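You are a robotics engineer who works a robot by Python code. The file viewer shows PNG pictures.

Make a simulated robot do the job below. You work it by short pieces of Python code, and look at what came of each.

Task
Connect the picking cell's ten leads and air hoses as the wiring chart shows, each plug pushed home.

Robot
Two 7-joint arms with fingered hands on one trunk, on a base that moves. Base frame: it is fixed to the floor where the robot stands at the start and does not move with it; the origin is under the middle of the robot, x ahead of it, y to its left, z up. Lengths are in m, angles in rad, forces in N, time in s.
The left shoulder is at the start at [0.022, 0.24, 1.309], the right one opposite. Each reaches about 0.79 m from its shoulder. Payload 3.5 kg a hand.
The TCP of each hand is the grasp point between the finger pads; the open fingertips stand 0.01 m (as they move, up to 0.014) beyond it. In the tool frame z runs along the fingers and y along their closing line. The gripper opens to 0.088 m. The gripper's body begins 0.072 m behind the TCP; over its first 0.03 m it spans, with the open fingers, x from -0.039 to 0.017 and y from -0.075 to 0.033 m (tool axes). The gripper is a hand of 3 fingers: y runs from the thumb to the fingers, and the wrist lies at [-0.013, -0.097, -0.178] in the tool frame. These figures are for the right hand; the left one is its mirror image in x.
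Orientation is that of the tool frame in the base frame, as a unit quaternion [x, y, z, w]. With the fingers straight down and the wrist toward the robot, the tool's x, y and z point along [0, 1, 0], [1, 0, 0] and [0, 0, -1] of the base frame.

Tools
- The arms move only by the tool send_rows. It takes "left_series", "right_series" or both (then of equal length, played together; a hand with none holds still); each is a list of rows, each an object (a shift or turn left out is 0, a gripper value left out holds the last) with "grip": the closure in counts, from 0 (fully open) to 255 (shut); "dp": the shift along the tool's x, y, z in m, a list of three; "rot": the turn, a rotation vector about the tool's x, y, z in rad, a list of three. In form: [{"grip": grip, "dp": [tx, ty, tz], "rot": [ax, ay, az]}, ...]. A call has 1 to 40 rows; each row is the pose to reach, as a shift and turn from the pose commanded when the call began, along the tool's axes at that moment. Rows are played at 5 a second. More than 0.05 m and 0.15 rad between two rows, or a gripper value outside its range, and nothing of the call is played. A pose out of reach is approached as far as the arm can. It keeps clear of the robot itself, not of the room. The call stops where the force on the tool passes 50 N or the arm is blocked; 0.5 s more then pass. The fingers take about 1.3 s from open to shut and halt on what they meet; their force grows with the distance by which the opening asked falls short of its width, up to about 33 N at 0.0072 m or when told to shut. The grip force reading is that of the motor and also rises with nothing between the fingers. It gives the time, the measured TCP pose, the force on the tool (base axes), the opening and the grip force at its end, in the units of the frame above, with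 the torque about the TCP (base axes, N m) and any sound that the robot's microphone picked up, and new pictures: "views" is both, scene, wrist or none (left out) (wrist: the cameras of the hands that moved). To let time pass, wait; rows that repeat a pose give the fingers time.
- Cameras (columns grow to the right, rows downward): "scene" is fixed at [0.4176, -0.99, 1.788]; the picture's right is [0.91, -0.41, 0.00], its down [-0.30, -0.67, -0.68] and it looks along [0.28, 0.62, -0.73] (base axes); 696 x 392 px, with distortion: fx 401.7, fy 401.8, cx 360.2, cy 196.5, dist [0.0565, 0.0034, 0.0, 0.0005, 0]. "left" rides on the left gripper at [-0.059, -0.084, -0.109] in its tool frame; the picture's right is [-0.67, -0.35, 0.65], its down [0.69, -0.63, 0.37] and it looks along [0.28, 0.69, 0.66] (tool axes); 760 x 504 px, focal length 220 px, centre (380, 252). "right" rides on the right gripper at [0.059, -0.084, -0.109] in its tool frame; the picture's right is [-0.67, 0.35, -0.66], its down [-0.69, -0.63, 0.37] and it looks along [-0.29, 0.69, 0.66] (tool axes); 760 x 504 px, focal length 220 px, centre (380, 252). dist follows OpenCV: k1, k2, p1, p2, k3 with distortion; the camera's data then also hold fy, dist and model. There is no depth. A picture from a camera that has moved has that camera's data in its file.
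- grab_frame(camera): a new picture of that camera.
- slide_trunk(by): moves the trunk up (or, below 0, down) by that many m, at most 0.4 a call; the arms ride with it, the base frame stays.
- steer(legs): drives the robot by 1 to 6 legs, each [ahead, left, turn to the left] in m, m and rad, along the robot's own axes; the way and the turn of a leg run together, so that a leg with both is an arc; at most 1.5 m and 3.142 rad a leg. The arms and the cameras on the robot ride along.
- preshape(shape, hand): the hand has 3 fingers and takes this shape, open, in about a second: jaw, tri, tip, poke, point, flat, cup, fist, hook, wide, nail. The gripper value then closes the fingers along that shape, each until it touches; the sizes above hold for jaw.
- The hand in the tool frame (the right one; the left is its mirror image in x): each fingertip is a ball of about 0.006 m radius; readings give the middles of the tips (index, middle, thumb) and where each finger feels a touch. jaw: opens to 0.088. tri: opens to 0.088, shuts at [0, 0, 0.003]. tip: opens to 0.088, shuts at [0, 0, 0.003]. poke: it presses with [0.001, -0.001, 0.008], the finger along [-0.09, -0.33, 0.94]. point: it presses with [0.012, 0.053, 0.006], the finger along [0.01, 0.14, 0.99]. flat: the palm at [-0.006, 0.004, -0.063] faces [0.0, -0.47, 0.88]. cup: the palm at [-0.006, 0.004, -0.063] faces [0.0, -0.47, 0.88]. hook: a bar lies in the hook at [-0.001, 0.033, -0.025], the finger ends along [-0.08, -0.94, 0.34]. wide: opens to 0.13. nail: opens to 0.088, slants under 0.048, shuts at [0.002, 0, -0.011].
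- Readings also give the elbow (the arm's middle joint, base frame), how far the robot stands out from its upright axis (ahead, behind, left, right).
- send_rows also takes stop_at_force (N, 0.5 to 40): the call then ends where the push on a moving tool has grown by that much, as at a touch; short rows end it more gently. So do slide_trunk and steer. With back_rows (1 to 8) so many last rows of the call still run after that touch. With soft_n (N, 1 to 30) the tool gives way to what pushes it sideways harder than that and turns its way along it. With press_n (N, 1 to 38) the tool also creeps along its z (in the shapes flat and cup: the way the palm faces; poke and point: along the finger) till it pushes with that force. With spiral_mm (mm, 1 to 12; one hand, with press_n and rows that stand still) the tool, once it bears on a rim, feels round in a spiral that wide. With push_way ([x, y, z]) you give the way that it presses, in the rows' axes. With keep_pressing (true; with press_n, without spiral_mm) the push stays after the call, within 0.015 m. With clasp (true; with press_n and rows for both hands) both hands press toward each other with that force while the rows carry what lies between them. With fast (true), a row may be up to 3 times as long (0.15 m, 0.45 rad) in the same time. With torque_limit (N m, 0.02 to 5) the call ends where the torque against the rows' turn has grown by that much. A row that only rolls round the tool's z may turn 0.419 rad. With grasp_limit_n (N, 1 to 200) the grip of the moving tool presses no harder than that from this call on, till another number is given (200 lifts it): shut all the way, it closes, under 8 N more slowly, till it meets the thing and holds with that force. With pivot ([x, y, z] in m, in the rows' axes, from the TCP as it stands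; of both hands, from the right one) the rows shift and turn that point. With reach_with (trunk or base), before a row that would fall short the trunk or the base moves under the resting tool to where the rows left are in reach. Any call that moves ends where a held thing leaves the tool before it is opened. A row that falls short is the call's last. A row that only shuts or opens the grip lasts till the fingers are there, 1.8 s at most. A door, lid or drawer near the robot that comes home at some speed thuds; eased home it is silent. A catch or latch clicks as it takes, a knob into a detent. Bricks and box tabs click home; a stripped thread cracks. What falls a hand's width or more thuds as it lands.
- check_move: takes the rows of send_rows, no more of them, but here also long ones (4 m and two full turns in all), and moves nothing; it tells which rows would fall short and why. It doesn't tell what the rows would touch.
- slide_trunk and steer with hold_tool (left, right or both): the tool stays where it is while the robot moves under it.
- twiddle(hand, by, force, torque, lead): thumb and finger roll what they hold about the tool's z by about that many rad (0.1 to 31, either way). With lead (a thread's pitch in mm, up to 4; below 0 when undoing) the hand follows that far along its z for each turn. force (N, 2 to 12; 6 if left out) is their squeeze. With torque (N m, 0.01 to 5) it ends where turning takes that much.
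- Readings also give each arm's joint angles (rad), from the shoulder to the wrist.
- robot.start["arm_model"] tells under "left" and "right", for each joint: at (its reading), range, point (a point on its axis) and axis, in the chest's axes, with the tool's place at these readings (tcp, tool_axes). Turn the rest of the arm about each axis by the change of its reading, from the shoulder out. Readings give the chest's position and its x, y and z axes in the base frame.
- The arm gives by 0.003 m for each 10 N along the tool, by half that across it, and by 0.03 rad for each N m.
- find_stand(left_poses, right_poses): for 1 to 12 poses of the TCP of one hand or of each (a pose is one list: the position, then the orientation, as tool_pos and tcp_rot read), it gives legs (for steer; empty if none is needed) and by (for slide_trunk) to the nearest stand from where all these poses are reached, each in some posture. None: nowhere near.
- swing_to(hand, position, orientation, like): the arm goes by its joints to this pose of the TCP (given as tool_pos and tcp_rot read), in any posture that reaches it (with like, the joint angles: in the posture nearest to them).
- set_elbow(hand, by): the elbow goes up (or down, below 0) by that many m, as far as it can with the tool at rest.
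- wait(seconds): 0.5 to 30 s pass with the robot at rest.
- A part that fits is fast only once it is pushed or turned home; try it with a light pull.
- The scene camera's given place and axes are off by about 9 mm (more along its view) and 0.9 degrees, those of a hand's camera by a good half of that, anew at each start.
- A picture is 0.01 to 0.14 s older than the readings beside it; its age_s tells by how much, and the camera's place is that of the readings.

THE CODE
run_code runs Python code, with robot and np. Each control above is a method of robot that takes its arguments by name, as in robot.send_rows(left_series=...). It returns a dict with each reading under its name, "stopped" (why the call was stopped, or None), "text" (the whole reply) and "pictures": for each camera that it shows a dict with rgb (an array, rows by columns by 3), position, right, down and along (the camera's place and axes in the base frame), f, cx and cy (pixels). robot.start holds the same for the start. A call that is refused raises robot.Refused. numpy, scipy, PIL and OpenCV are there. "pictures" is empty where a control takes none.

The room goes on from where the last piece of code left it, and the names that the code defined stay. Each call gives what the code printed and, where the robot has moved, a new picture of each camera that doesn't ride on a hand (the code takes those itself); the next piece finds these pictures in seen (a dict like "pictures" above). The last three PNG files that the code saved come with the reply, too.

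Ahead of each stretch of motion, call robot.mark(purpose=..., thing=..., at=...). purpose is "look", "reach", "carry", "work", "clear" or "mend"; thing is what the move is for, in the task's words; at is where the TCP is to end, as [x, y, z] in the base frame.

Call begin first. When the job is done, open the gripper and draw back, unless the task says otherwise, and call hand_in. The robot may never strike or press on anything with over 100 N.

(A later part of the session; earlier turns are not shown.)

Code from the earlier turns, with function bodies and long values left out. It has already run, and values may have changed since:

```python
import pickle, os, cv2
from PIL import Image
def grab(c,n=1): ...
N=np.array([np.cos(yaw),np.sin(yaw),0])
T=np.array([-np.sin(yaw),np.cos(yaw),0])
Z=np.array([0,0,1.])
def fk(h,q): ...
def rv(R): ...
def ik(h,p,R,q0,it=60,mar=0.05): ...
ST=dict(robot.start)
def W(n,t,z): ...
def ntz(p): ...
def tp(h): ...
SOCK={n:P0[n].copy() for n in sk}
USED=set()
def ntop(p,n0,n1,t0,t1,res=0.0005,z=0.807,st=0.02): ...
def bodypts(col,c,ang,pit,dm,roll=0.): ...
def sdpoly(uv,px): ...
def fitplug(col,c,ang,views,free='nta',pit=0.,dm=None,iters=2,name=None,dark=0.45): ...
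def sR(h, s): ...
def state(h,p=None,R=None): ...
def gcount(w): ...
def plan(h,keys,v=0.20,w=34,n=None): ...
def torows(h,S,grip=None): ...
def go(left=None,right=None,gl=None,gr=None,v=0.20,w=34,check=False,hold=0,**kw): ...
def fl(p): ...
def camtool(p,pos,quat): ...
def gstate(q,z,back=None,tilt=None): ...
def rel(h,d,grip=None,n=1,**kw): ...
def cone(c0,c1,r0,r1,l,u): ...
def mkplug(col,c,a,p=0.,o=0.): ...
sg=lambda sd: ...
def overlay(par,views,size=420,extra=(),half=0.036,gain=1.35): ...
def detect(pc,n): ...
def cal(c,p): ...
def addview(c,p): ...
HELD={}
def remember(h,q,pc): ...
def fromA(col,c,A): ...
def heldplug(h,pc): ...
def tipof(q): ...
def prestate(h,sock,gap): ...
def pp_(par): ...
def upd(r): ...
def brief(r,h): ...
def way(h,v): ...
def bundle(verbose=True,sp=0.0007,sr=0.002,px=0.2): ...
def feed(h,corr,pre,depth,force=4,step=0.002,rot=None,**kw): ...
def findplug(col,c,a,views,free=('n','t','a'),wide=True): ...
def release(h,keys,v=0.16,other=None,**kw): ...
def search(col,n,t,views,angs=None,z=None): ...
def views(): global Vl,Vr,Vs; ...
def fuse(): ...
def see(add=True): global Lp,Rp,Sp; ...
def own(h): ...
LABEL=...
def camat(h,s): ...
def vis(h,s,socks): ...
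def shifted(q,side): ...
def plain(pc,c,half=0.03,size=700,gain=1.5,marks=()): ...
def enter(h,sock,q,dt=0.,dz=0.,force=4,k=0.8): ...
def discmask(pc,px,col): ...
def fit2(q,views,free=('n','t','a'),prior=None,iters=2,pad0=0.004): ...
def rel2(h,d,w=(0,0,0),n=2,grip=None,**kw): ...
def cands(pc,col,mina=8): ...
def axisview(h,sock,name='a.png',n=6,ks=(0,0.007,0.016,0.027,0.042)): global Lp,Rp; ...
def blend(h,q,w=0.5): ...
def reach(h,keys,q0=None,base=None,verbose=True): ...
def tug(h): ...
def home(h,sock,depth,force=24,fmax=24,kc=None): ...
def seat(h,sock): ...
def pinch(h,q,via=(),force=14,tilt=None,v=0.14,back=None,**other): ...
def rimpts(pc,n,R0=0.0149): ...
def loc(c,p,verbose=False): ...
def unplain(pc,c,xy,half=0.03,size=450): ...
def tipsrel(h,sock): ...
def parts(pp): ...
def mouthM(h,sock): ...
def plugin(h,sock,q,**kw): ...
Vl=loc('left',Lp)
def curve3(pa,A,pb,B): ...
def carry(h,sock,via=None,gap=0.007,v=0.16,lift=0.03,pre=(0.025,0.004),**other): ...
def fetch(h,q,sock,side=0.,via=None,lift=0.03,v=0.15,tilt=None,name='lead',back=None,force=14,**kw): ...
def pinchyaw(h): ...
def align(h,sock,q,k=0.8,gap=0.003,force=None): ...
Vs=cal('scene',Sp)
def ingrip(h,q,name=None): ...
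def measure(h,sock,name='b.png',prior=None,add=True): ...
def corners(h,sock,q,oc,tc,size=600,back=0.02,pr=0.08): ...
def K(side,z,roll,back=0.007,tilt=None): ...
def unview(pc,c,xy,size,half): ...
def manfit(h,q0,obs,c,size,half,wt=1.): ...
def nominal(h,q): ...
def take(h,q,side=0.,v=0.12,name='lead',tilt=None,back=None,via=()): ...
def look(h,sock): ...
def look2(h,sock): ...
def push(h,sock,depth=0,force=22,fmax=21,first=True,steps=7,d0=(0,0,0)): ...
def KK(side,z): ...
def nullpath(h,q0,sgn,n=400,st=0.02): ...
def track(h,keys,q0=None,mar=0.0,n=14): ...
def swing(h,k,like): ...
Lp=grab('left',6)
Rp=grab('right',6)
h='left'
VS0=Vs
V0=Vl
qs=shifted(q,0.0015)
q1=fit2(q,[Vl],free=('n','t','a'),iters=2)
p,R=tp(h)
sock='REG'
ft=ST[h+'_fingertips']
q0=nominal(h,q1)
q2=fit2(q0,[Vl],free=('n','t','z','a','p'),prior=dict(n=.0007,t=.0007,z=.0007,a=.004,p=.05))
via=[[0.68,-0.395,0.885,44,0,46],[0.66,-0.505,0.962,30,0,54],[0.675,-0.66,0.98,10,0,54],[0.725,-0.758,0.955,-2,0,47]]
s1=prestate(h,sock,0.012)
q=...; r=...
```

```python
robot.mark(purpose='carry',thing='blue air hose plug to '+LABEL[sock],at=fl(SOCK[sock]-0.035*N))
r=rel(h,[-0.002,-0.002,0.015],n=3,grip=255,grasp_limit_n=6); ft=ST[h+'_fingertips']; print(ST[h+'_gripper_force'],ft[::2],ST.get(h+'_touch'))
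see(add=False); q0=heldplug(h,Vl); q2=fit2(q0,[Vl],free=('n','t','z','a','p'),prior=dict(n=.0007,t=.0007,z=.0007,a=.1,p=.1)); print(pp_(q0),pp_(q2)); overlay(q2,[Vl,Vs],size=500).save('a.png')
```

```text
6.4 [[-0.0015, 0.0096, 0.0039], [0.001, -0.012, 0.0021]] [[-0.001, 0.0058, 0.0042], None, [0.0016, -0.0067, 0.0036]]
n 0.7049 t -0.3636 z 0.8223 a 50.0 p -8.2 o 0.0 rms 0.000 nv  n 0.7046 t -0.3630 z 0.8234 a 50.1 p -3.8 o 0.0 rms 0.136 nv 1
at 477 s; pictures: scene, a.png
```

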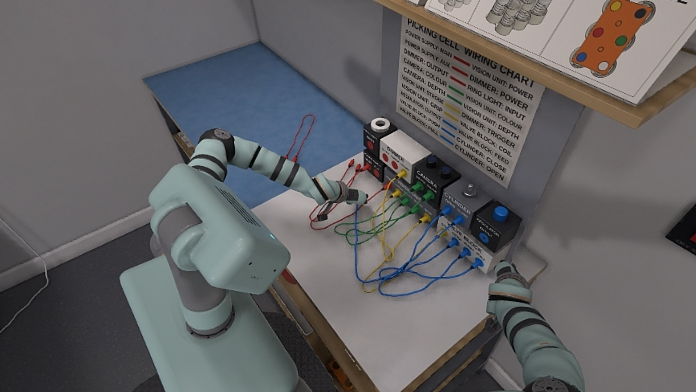

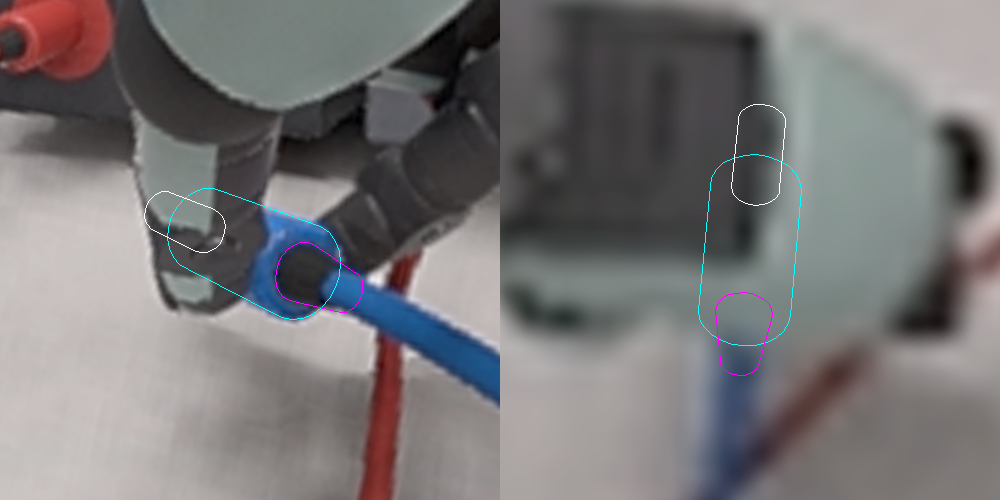

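```python
remember(h,q2,Vl)
r=carry(h,sock,via=via,gap=0.012,v=0.13,lift=0.008,pre=(0.016,0.003))
q=look(h,sock)
```

```text
carried [ 0.7742 -0.7545  0.9406 -0.2481 -0.0663 39.8508] [-0.1  0.3 -0.3] [[-0.0008, 0.0088, 0.0039], [0.0011, -0.0126, 0.0039]] 6.5 None None
pred n 0.7821 t -0.7523 z 0.9365 a -0.1 p -0.0 o 0.1 rms 0.000 nv  tip [-11.4   0.6   0.3] ns 3 8 pinch yaw -4.1
fit  n 0.7827 t -0.7539 z 0.9374 a -8.6 p 15.6 o 0.1 rms 0.149 nv 2 tip [-12.1  -4.8   8.5]
[[-43.9  -9.9   0.7]
 [-42.3  11.5   1.9]]
at 483 s; pictures: scene, b.png
```

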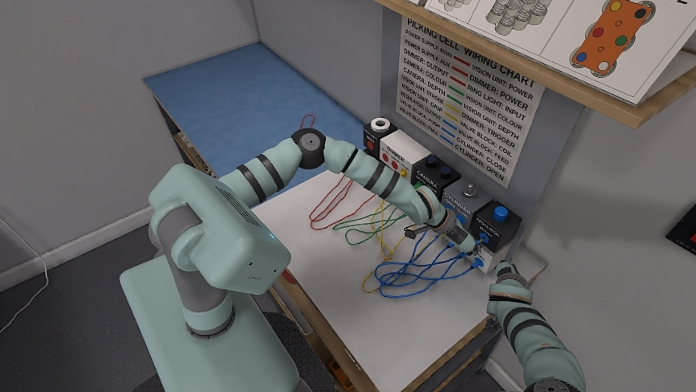

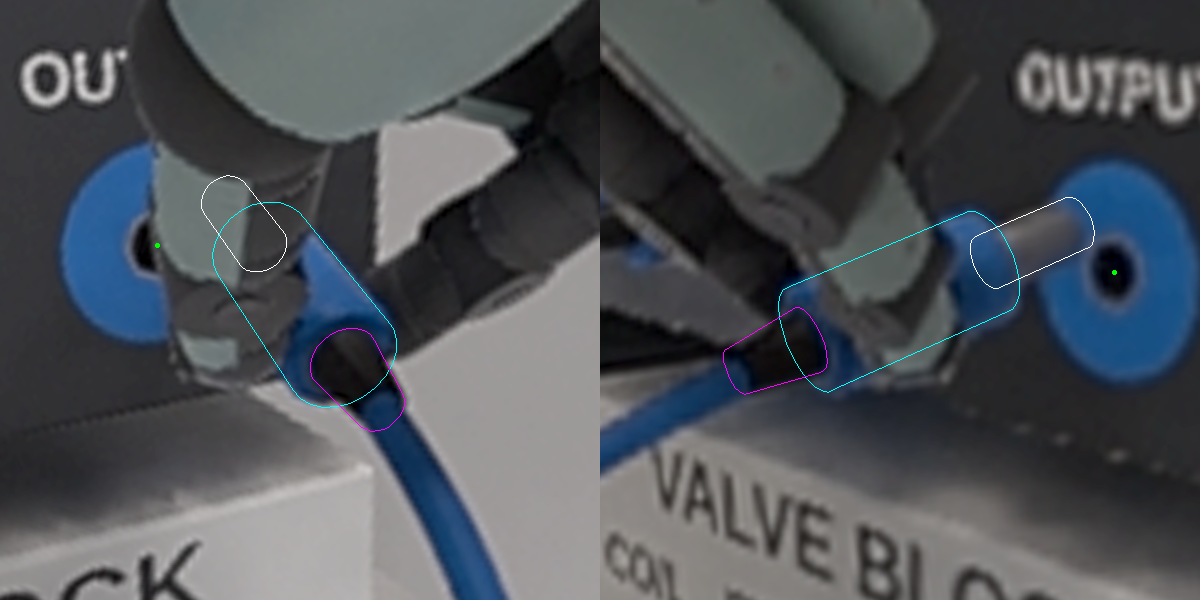

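```python
o,t=own(h)
qm=manfit(h,q,[(o,-0.0228,(383,409)),(o,-0.013,(345,365)),(t,0.027,(474,228)),(t,0.013,(390,268)),(t,-0.0228,(140,373))],q['c'],600,0.036)
print(pp_(qm),(1000*ntz(tipof(qm)-SOCK[sock])).round(1))
if qm['rms']<0.7:
    robot.mark(purpose='work',thing='plug into '+LABEL[sock],at=fl(SOCK[sock]-0.018*N))
    r=align(h,sock,qm,k=0.9,gap=0.004); q0=look2(h,sock)
```

```text
[ 0.   0.2 -0.1  0.3  0.3  0.4 -0.  -0.  -0.2 -0.3  0.2  0.1  0.  -0.
 -0.1  0.6]
n 0.7833 t -0.7535 z 0.9368 a -6.6 p 14.7 o 0.0 rms 0.241 nv  [-11.3  -3.6   7.4]
F [-0.5  0.8 -0.7] M [ 0.01 -0.05  0.01] gf 6.0 [[-0.0008, 0.0088, 0.0039], [0.0011, -0.0126, 0.0039]]  HEARD None
pred n 0.7875 t -0.7525 z 0.9350 a -0.6 p 1.3 o -0.7 rms 0.000 nv  [-6.   0.2 -0.6] [[-38.5  -9.6   0.1]
 [-38.9  11.8   1.2]]
at 484 s; pictures: scene, b.png
```

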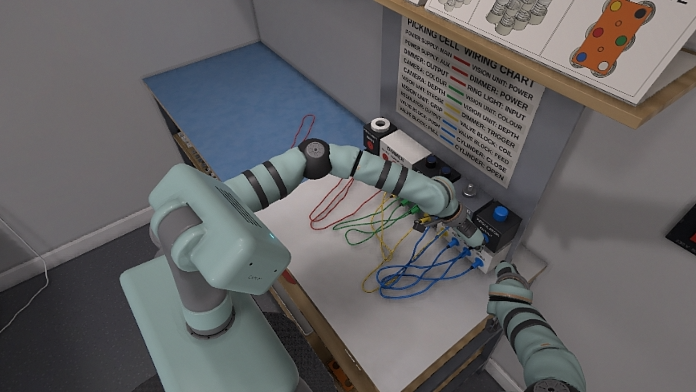

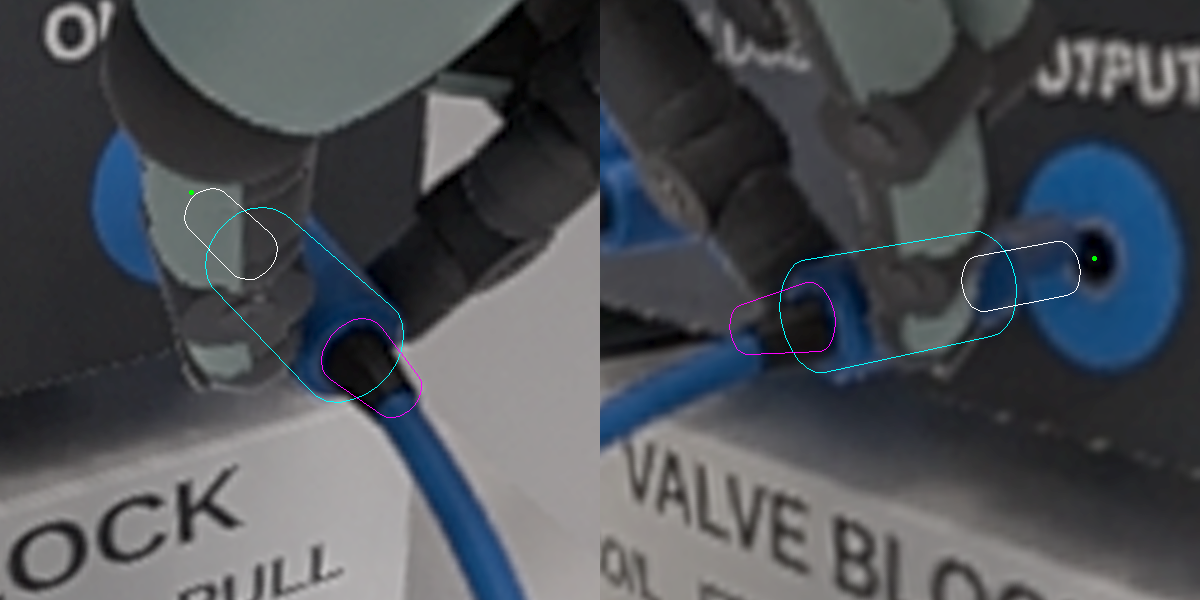

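```python
o,t=own(h)
qm=manfit(h,q0,[(o,-0.0228,(399,409)),(o,-0.013,(358,360)),(t,0.027,(466,240)),(t,-0.013,(226,328)),(t,-0.0228,(153,354))],q0['c'],600,0.036)
print(pp_(qm),(1000*ntz(tipof(qm)-SOCK[sock])).round(1)); overlay(qm,[o,t],size=600,extra=[SOCK[sock]],half=0.036).save('a.png')
if qm['rms']<0.7:
    remember(h,qm,o); w=-0.8*qm['a']*Z+0.2*qm['p']*T; p,_=tp(h); tip=p+cv2.Rodrigues(w)[0]@(tipof(qm)-p); e=ntz(tip-SOCK[sock])
    r=feed(h,(-e[1],-e[2]-0.0005),max(0.0005,-e[0]-0.003),-e[0]+0.005,force=3.5,rot=w); print('fed',ntz(ST[h+'_ft_force']).round(1),(r['stopped'] or '')[:20],r.get('heard'))
    q0=look2(h,sock)
```

```text
[-0.   0.1 -0.1  0.3  0.5  0.2 -0.2  0.1 -0.  -0.4  0.2 -0.1  0.2 -0.1
  0.1  0.9]
n 0.7883 t -0.7528 z 0.9352 a 0.1 p 8.6 o 0.0 rms 0.317 nv  [-5.5  0.2  3. ]
fed [-1.3 -0.2 -0.4] stopped in row 6 (le None
pred n 0.7952 t -0.7531 z 0.9325 a 0.2 p 7.2 o -0.2 rms 0.000 nv  [ 1.5 -0.1 -0.3] [[-31.4  -9.8  -2.5]
 [-31.9  11.6  -1.5]]
at 490 s; pictures: scene, a.png, b.png
```

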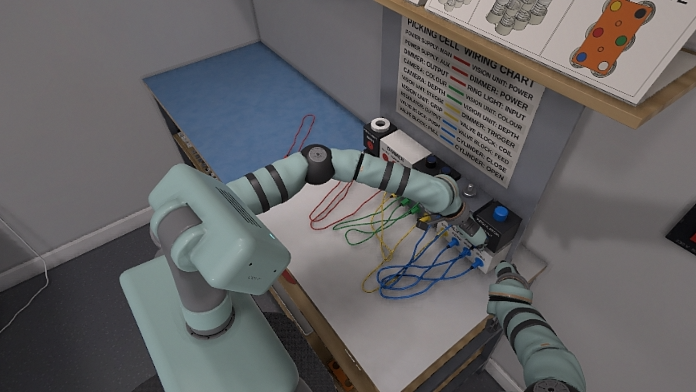

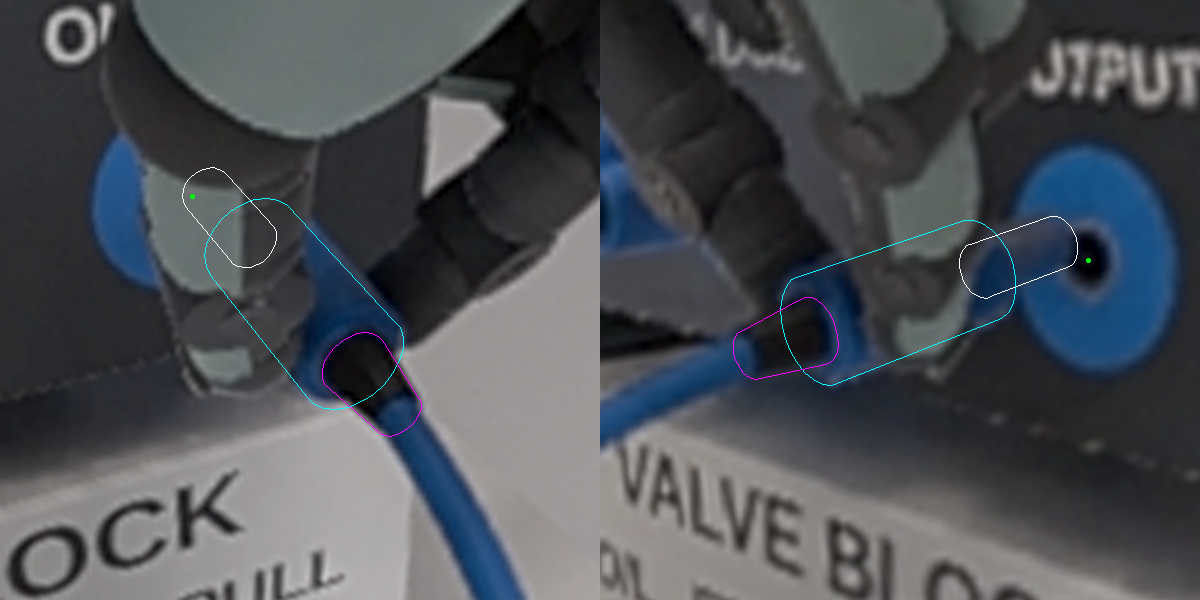

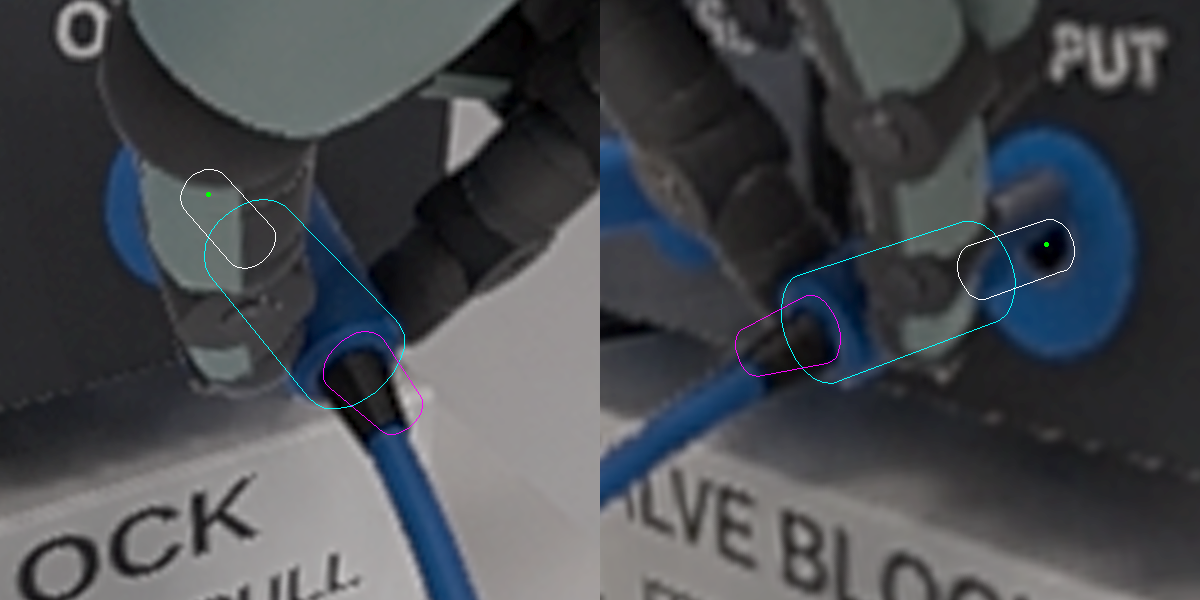

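```python
see(add=False); o,t=own(h); Sp=grab('scene',8); views()
Image.fromarray(plain(Vs,W(0.66,-0.66,0.85),half=0.2,size=800)).save('c.png')
qm=manfit(h,q0,[(o,-0.0228,(389,437)),(o,-0.013,(352,378)),(t,0.027,(452,193)),(t,-0.013,(222,335)),(t,-0.0228,(158,373))],q0['c'],600,0.036)
print(pp_(qm),(1000*ntz(tipof(qm)-SOCK[sock])).round(1),ST['clock']); overlay(qm,[o,t],size=600,extra=[SOCK[sock]],half=0.036).save('a.png'); Image.fromarray(np.hstack([Lp['rgb'],Rp['rgb']])).save('b.png')
```

```text
[ 0.1  0.1  0.2  0.7  0.4  0.8 -0.2  0.1 -0.1 -0.4  0.1 -0.3 -0.4  0.
 -0.5  0.7]
n 0.7952 t -0.7528 z 0.9339 a -1.1 p 19.2 o 0.0 rms 0.387 nv  [ 0.2 -0.4  6.6] 489.3
at 490 s; pictures: c.png, a.png, b.png
```

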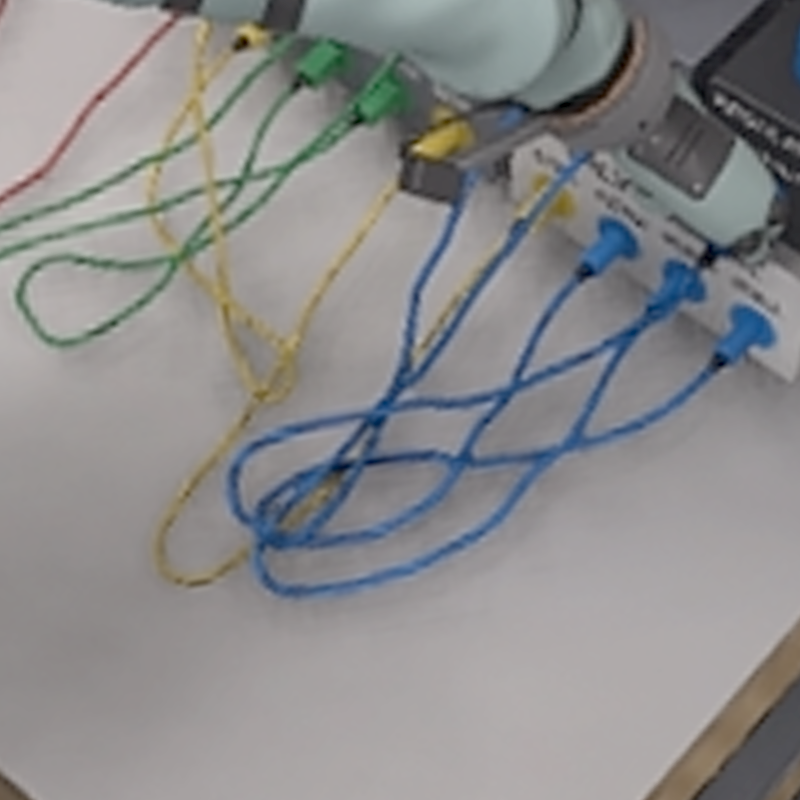

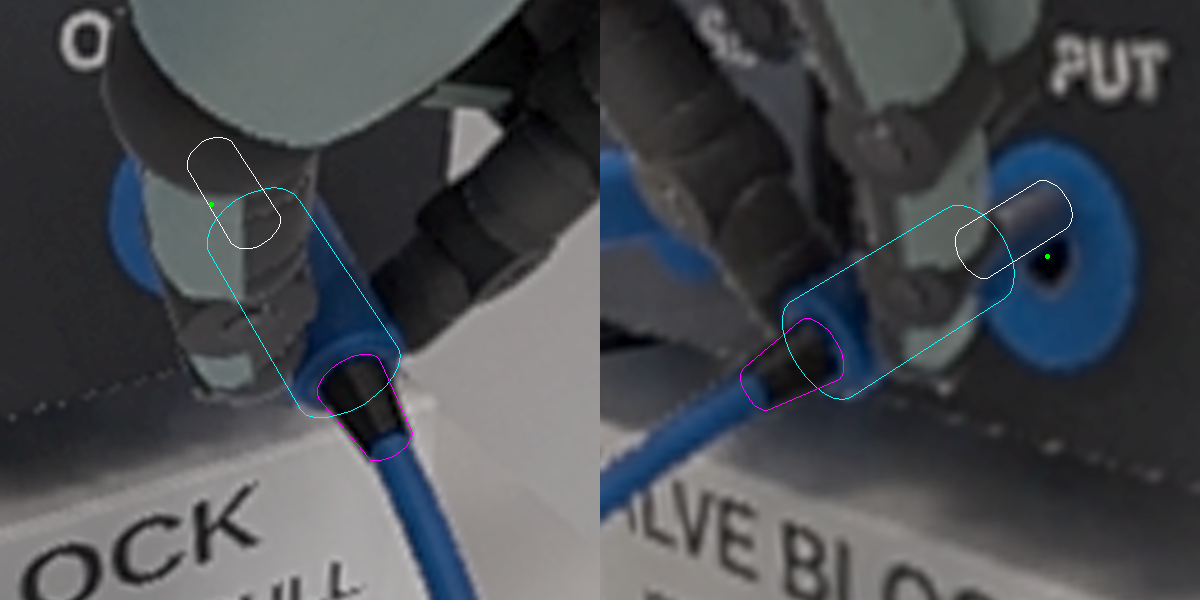

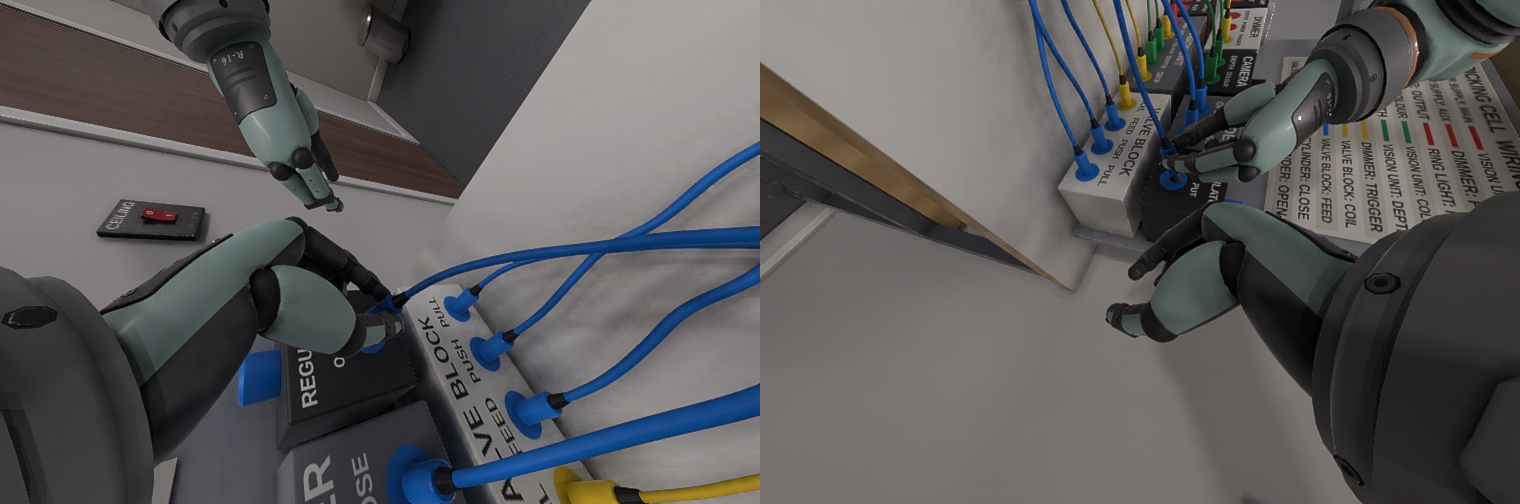

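```python
def rows_ntz(h,ds,**kw):
    p,R=tp(h); return upd(robot.send_rows(**{h+'_series':[{'dp':[float(x) for x in R.T@W(*d)]} for d in ds]},**kw))
r=rows_ntz(h,[(0,0,0.0025),(-0.0003,0,0.005),(-0.004,0,0.005),(-0.0045,0.0003,0.0),(-0.004,0.0004,-0.003),(-0.001,0.0004,-0.003),(0.002,0.0004,-0.0028),(0.004,0.0004,-0.002)])
print(ntz(ST[h+'_ft_force']).round(1),r['stopped'],r.get('heard'),ST[h+'_fingertips'][::2]); see(add=False); print(tipsrel(h,sock)); axisview(h,sock,ks=(0,0.007,0.02,0.033,0.043))
```

```text
[-5.9  0.3 -1.8] None None [[-0.0008, 0.0088, 0.0039], [0.0011, -0.0126, 0.0039]]
[[-29.4  -9.7  -4.4]
 [-29.8  11.7  -3.3]]
at 493 s; pictures: scene, a.png
```

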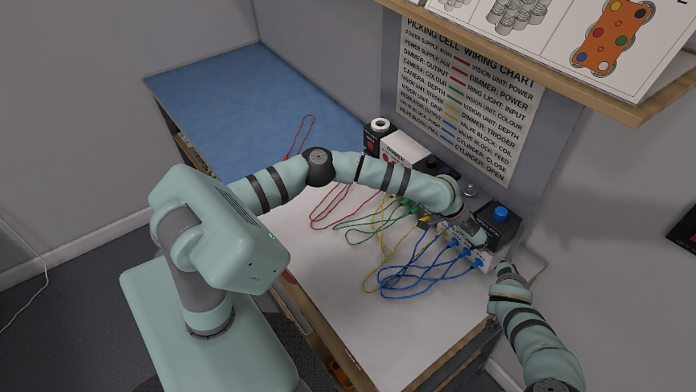

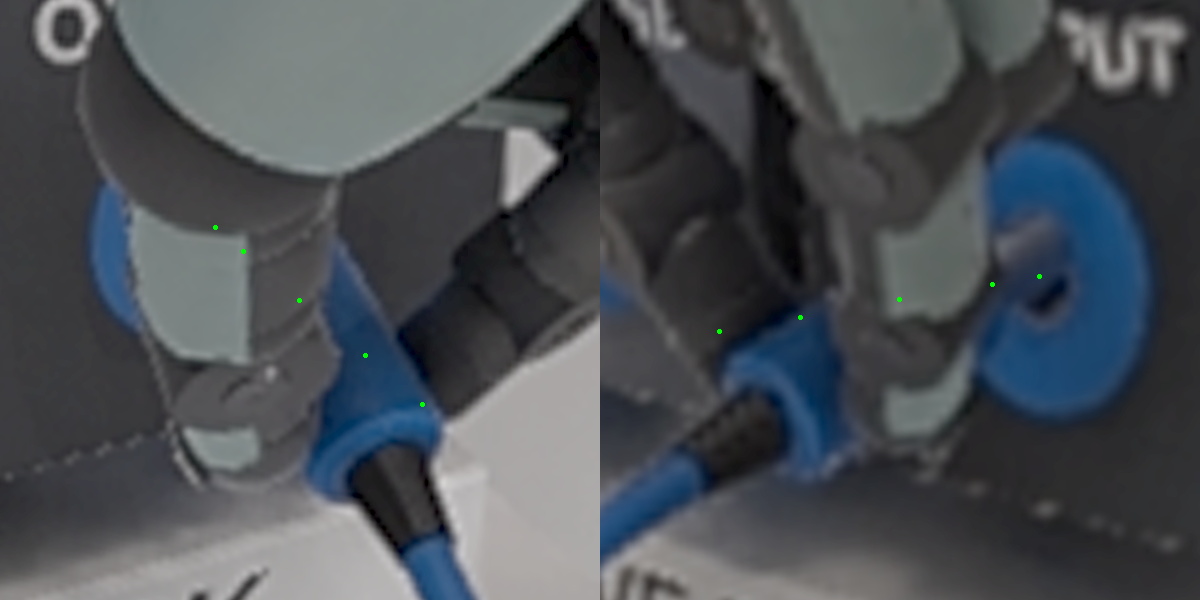

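```python
o,t=own(h); c=SOCK[sock]-0.02*N
qm=manfit(h,qm,[(o,-0.0228,(428,545)),(o,-0.013,(383,465)),(t,0.027,(440,247)),(t,-0.013,(175,418)),(t,-0.0228,(85,472))],c,600,0.030)
e=ntz(tipof(qm)-SOCK[sock]); print(pp_(qm),(1000*e).round(1))
dz=-e[2]-0.001; dt=-e[1]
r=rows_ntz(h,[(-0.003,0,0),(-0.0062,0,0),(-0.0065,dt,dz*0.7),(-0.006,dt,dz),(-0.003,dt,dz),(0.0,dt,dz)])
print(ntz(ST[h+'_ft_force']).round(1),r['stopped'],r.get('heard'),ST[h+'_fingertips'][::2]); see(add=False); print(tipsrel(h,sock)); axisview(h,sock,ks=(0,0.007,0.02,0.033,0.043))
```

```text
[-0.1 -0.2  0.   0.1  0.4 -0.1  0.1 -0.   0.1 -0.7  0.3 -0.3  0.5 -0.2
  0.3  0.4]
n 0.7960 t -0.7523 z 0.9306 a 0.4 p 18.5 o 0.0 rms 0.302 nv  [1.1 0.9 2.9]
[-3.3  1.4 -0.7] None None [[-0.0008, 0.0088, 0.0039], [0.0023, -0.0119, 0.0016]]
[[-28.  -10.1  -8.3]
 [-28.3  10.6  -4.6]]
at 494 s; pictures: scene, a.png
```

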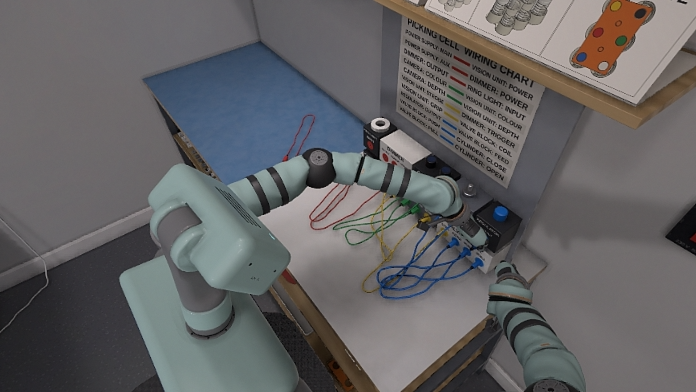

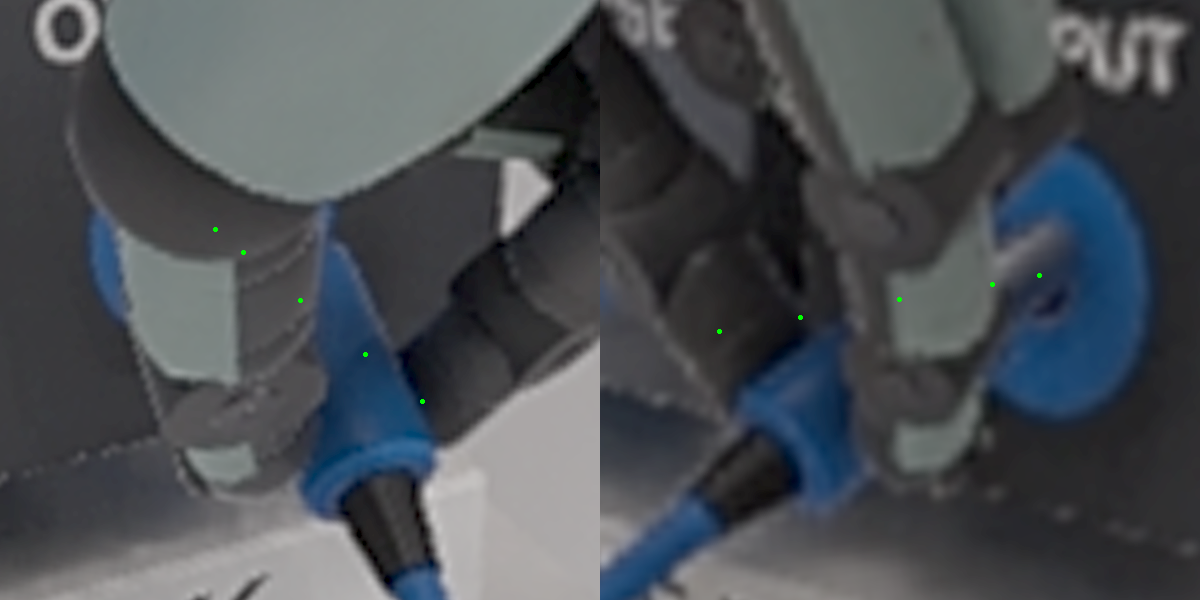

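```python
r=rows_ntz(h,[(-0.0006,0,0.0035),(-0.0014,0,0.007),(-0.0015,0,0.0105),(-0.0008,0,0.0135)])
print(ntz(ST[h+'_ft_force']).round(1),r['stopped'],r.get('heard'),ST[h+'_fingertips'][::2]); see(add=False); print(tipsrel(h,sock)); axisview(h,sock,ks=(0,0.007,0.02,0.033,0.043))
```

```text
[-4.4 -0.  -1.4] None None [[-0.0008, 0.0088, 0.0039], [0.0018, -0.0122, 0.0021]]
[[-29.5 -10.5   3.9]
 [-30.   10.5   6.9]]
at 496 s; pictures: scene, a.png
```

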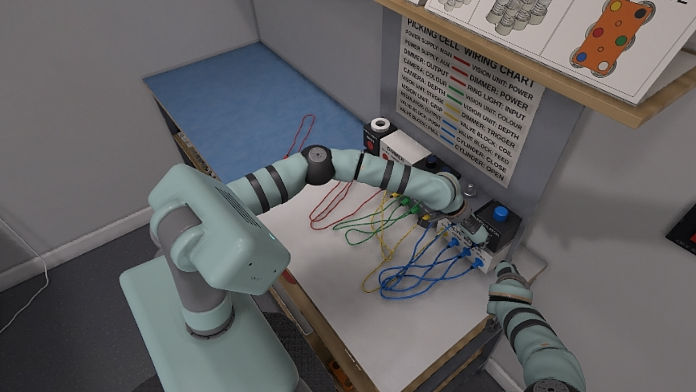

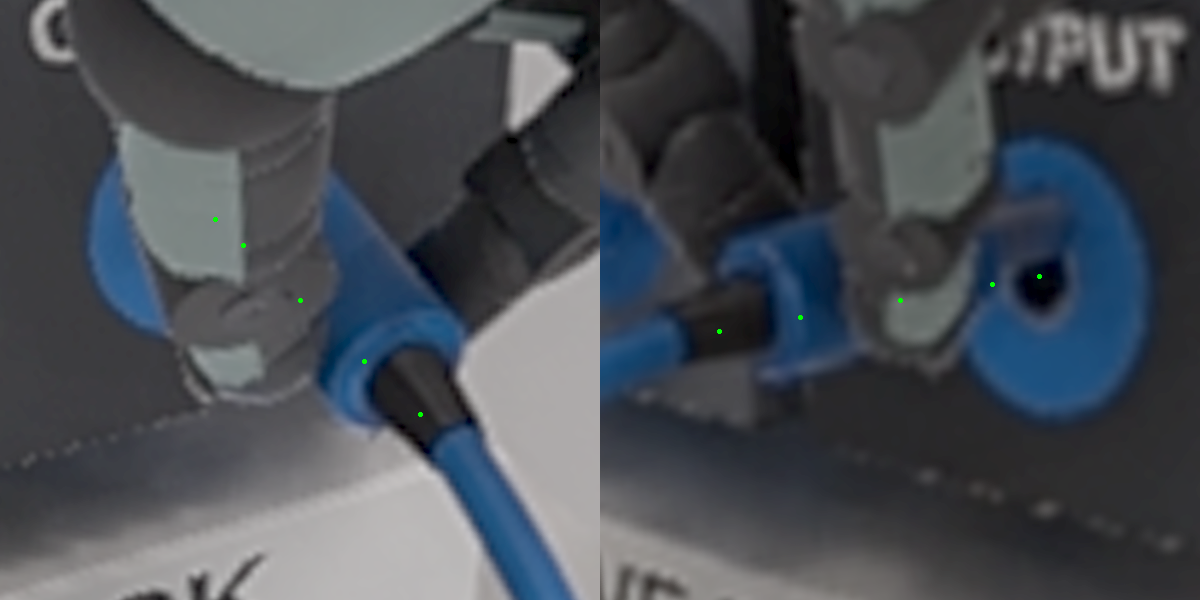

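```python
r=upd(robot.send_rows(left_series=[{'grip':255}]*2,grasp_limit_n=11)); print(ST[h+'_gripper_force'],ST[h+'_fingertips'][::2],ST.get(h+'_touch'),ntz(ST[h+'_ft_force']).round(1))
see(add=False); print(tipsrel(h,sock)); axisview(h,sock,ks=(0,0.007,0.02,0.033,0.043))
```

```text
11.2 [[-0.0019, 0.0082, 0.0038], [0.0028, -0.0107, 0.0029]] [[-0.0007, 0.0064, 0.0034], None, [0.0023, -0.0062, 0.0027]] [-1.8  0.3 -0.6]
[[-29.5  -9.4   4.3]
 [-27.6   9.8   7.3]]
at 500 s; pictures: scene, a.png
```

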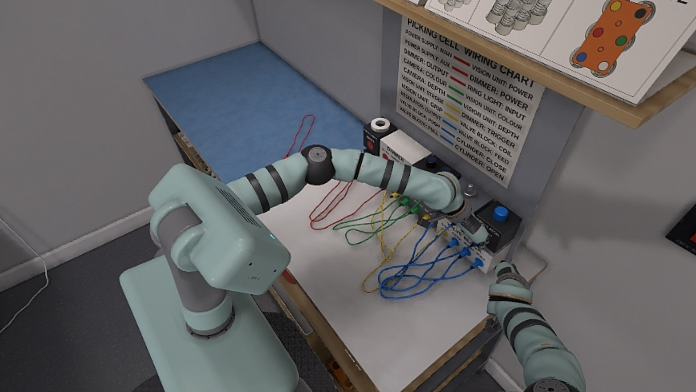

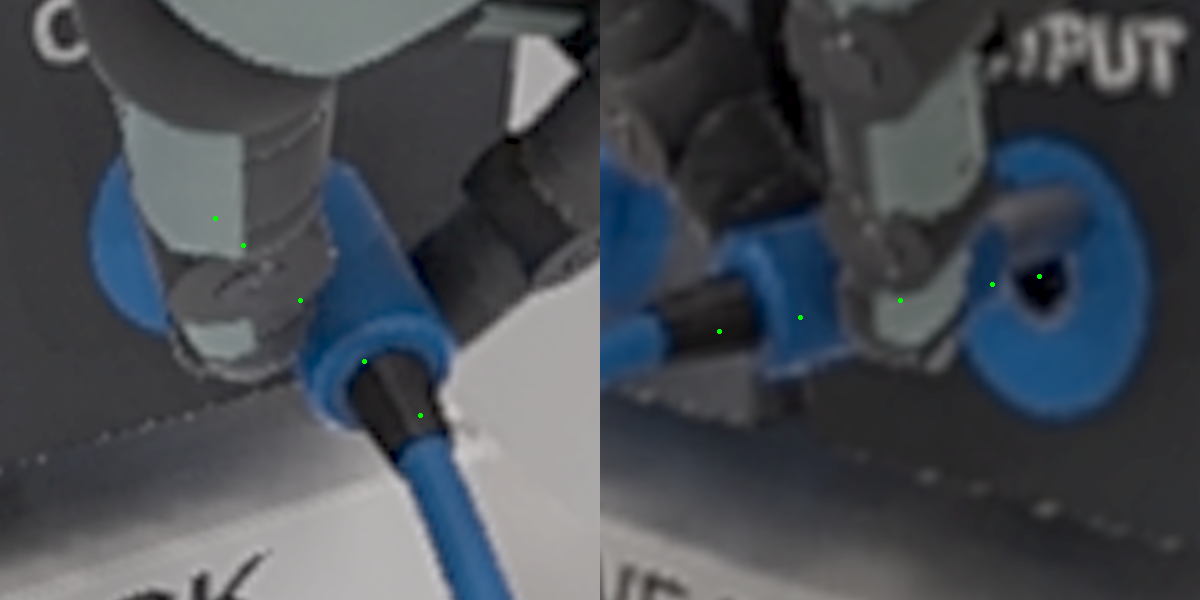

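```python
o,t=own(h); c=SOCK[sock]-0.02*N
qm=manfit(h,qm,[(o,-0.0228,(425,447)),(o,-0.013,(392,385)),(t,0.027,(465,217)),(t,-0.013,(145,308)),(t,-0.0228,(48,338))],c,600,0.030)
e=ntz(tipof(qm)-SOCK[sock]); print(pp_(qm),(1000*e).round(1)); overlay(qm,[o,t],size=600,extra=[SOCK[sock]],half=0.030).save('b.png')
if qm['rms']<0.7:
    w=-0.6*qm['a']*Z; p,R=tp(h); tip=p+cv2.Rodrigues(w)[0]@(tipof(qm)-p); e=ntz(tip-SOCK[sock]); dt,dz=-e[1],-e[2]-0.0015
    rows=[{'dp':[float(x) for x in R.T@W(n_,dt*u,dz*v_)],'rot':[float(x) for x in R.T@w*u]} for n_,u,v_ in ((-0.0008,0.5,0.1),(-0.0008,1,0.4),(-0.0003,1,0.75),(0.0005,1,1),(0.002,1,1),(0.0035,1,0.85))]
    r=upd(robot.send_rows(left_series=rows)); print(ntz(ST[h+'_ft_force']).round(1),ST[h+'_gripper_force'],r['stopped'],r.get('heard'),ST[h+'_fingertips'][::2]); see(add=False); print(tipsrel(h,sock)); axisview(h,sock,ks=(0,0.007,0.02,0.033,0.043))
```

```text
[-0.5 -0.3 -0.5  0.2  0.5  0.1  0.1 -0.1 -0.  -0.2  0.1  0.   0.5 -0.1
  0.5  0.1]
n 0.7942 t -0.7532 z 0.9394 a -7.1 p 7.4 o 0.0 rms 0.310 nv  [ 0.2 -3.5  6.7]
[-1.6  0.8 -0.8] 11.5 None None [[-0.0019, 0.0082, 0.0038], [0.0013, -0.0108, 0.0036]]
[[-24.9  -8.6  -2.7]
 [-25.5  10.6  -0.9]]
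at 502 s; pictures: scene, b.png, a.png
```

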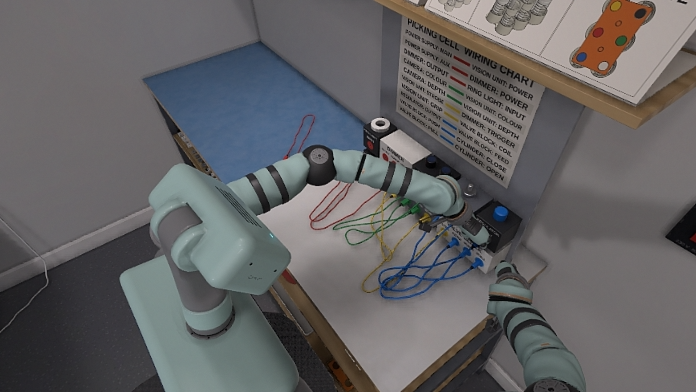

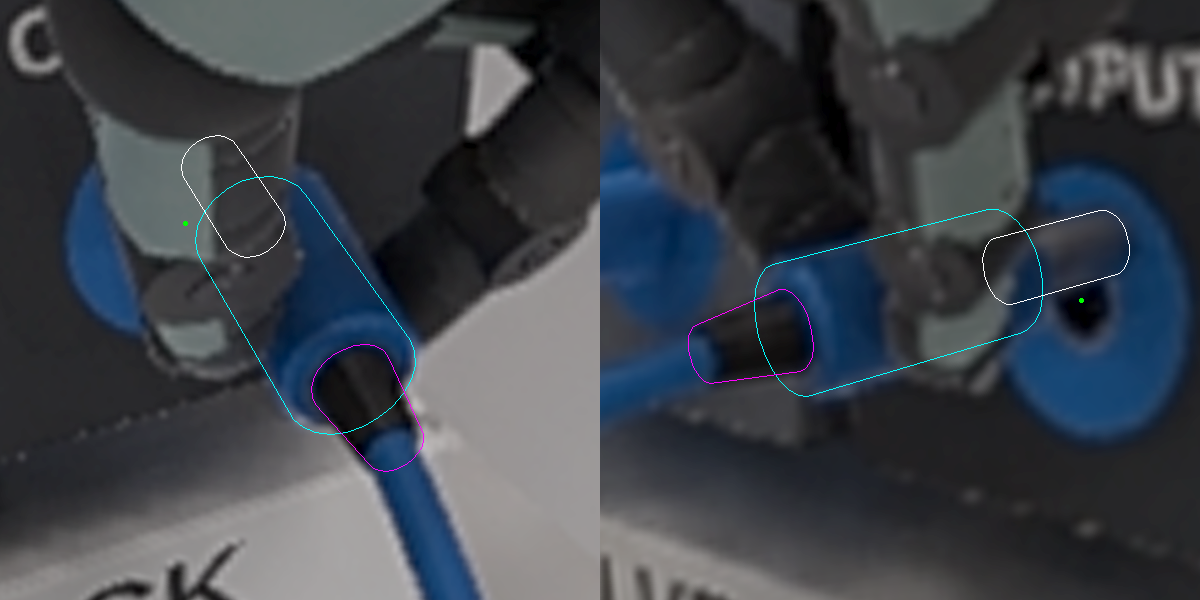

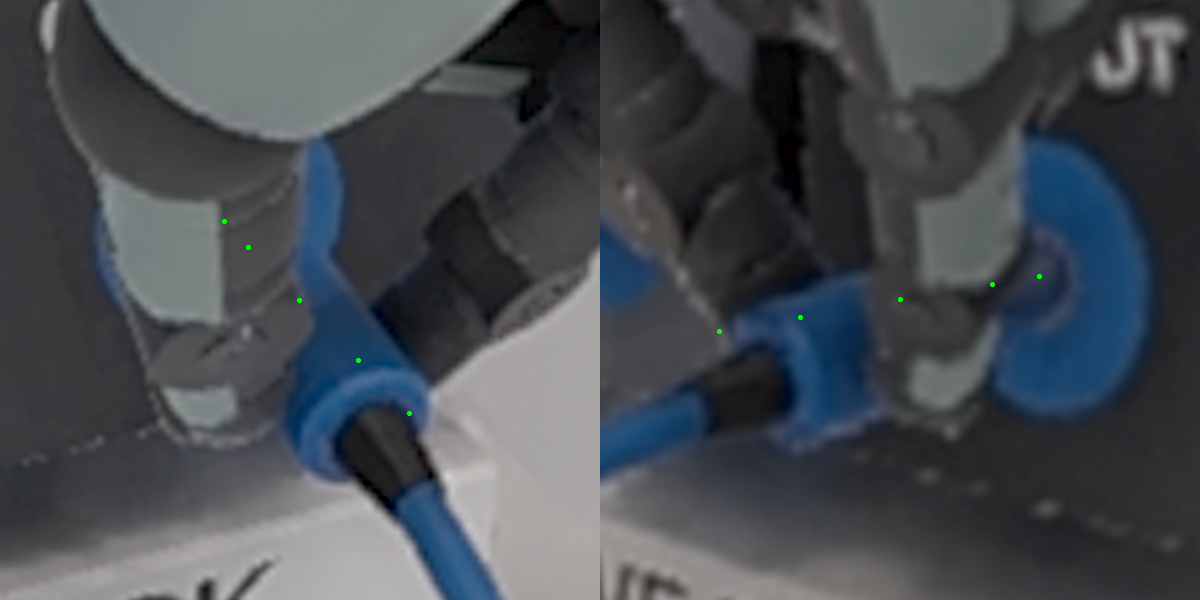

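```python
r=rows_ntz(h,[(0.0003,0,0.0015),(0.001,-0.0003,0.003),(0.002,-0.0005,0.0036)]); print(ntz(ST[h+'_ft_force']).round(1),ST[h+'_fingertips'][::2],r.get('heard'))
q3,hd=push(h,sock,first=False,force=20)
```

```text
[-3.3 -0.8 -0.5] [[-0.0019, 0.0082, 0.0038], [-0.0002, -0.0107, 0.0023]] None
 step 0 F [-6.8 -0.1 -1.5] M [ 0.   -0.03 -0.02] gf 19.7 tips [-0.002, 0.0087, 0.0035] [-0.0002, -0.0107, 0.0023] gap 20.9 None None
 step 1 F [-10.8   0.4  -0.4] M [-0.   -0.02 -0.09] gf 20.0 tips [-0.0024, 0.0089, 0.0037] [-0.0011, -0.011, 0.0032] gap 19.9 None None
 step 2 F [-10.8  -0.3  -0.2] M [-0.01 -0.02 -0.09] gf 20.1 tips [-0.0022, 0.0079, 0.0038] [-0.0011, -0.011, 0.0032] gap 14.3 None snap
seat [-13.4  -1.4  -0.8] 0.128
at 505 s; pictures: scene, c.png
```

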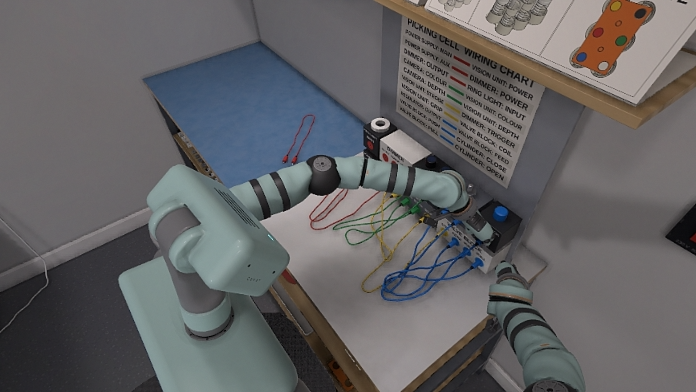

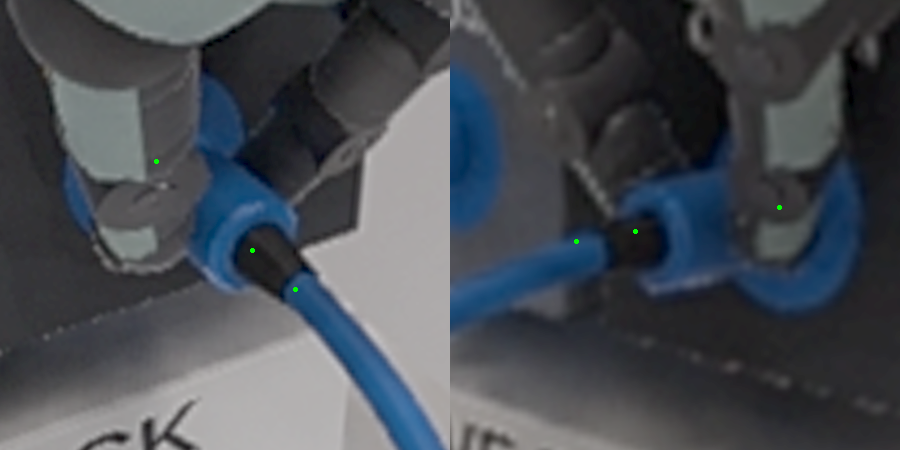

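```python
tug(h); USED.add(sock); Sp=grab('scene',10); views(); print(cands(Vs,'r'))
ntop(Vs,0.45,0.92,-0.45,0.15,res=0.0006,st=0.05).save('a.png')
def trackb(h,keys,q0,base,mar=0.04,n=14,dz=0.):
    c=np.array(ST['chest position']);C=np.array(ST['chest axes']).T; c=c+(base-ntz(ST['robot x, y, heading'][:2]+[0])[1])*T+dz*Z; q=np.array(q0); x,Rx,_,_=fk(h,q); prev=state(h,c+C@x,C@Rx); out=[]
    for k in keys:
        k=np.array(k,float); worst=0
        for u in np.linspace(0,1,n)[1:]:
            s_=prev+(k-prev)*u; q,e=ik(h,C.T@(W(*s_[:3])-c),C.T@sR(h,s_),q,it=15,mar=mar); worst=max(worst,e)
        prev=k; out.append((round(worst*1000,1),q.round(2).tolist(),ntz(c+C@fk(h,q)[2][3]).round(2).tolist()))
    return out
for b in (-0.1,0.0,0.1,0.2):
    for tl in (20,32):
        print(b,tl,trackb('right',[[0.65,-0.06,0.86,-135,0,tl],[0.655,-0.05,0.81,-135,0,tl]],[1.45,0.62,-1.52,1.77,1.29,-2.06,1.95],b)[-1])
```

```text
pull [ 3.  -0.6 -0.5] None
[([0.634, -0.028], 224), ([0.387, -0.461], 625)]
-0.1 20 (np.float64(0.3), [1.57, -0.31, -1.52, 0.29, 1.69, -2.06, 2.34], [0.43, -0.15, 1.07])
-0.1 32 (np.float64(28.8), [1.58, -0.33, -1.57, 0.24, 1.8, -2.17, 2.27], [0.43, -0.14, 1.07])
0.0 20 (np.float64(0.1), [1.5, 0.22, -1.55, 1.11, 1.82, -2.25, 2.72], [0.5, -0.19, 1.08])
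0.0 32 (np.float64(0.3), [1.53, 0.05, -1.6, 0.77, 1.94, -2.34, 2.53], [0.49, -0.14, 1.07])
0.1 20 (np.float64(0.1), [1.43, 0.54, -1.55, 1.42, 1.74, -2.22, 2.71], [0.5, -0.19, 1.09])
0.1 32 (np.float64(0.1), [1.48, 0.4, -1.62, 1.19, 1.91, -2.33, 2.61], [0.51, -0.14, 1.09])
0.2 20 (np.float64(0.1), [1.34, 0.81, -1.51, 1.58, 1.59, -2.11, 2.55], [0.47, -0.17, 1.09])
0.2 32 (np.float64(0.1), [1.4, 0.68, -1.58, 1.4, 1.76, -2.26, 2.51], [0.49, -0.13, 1.09])
at 506 s; pictures: scene, a.png
```

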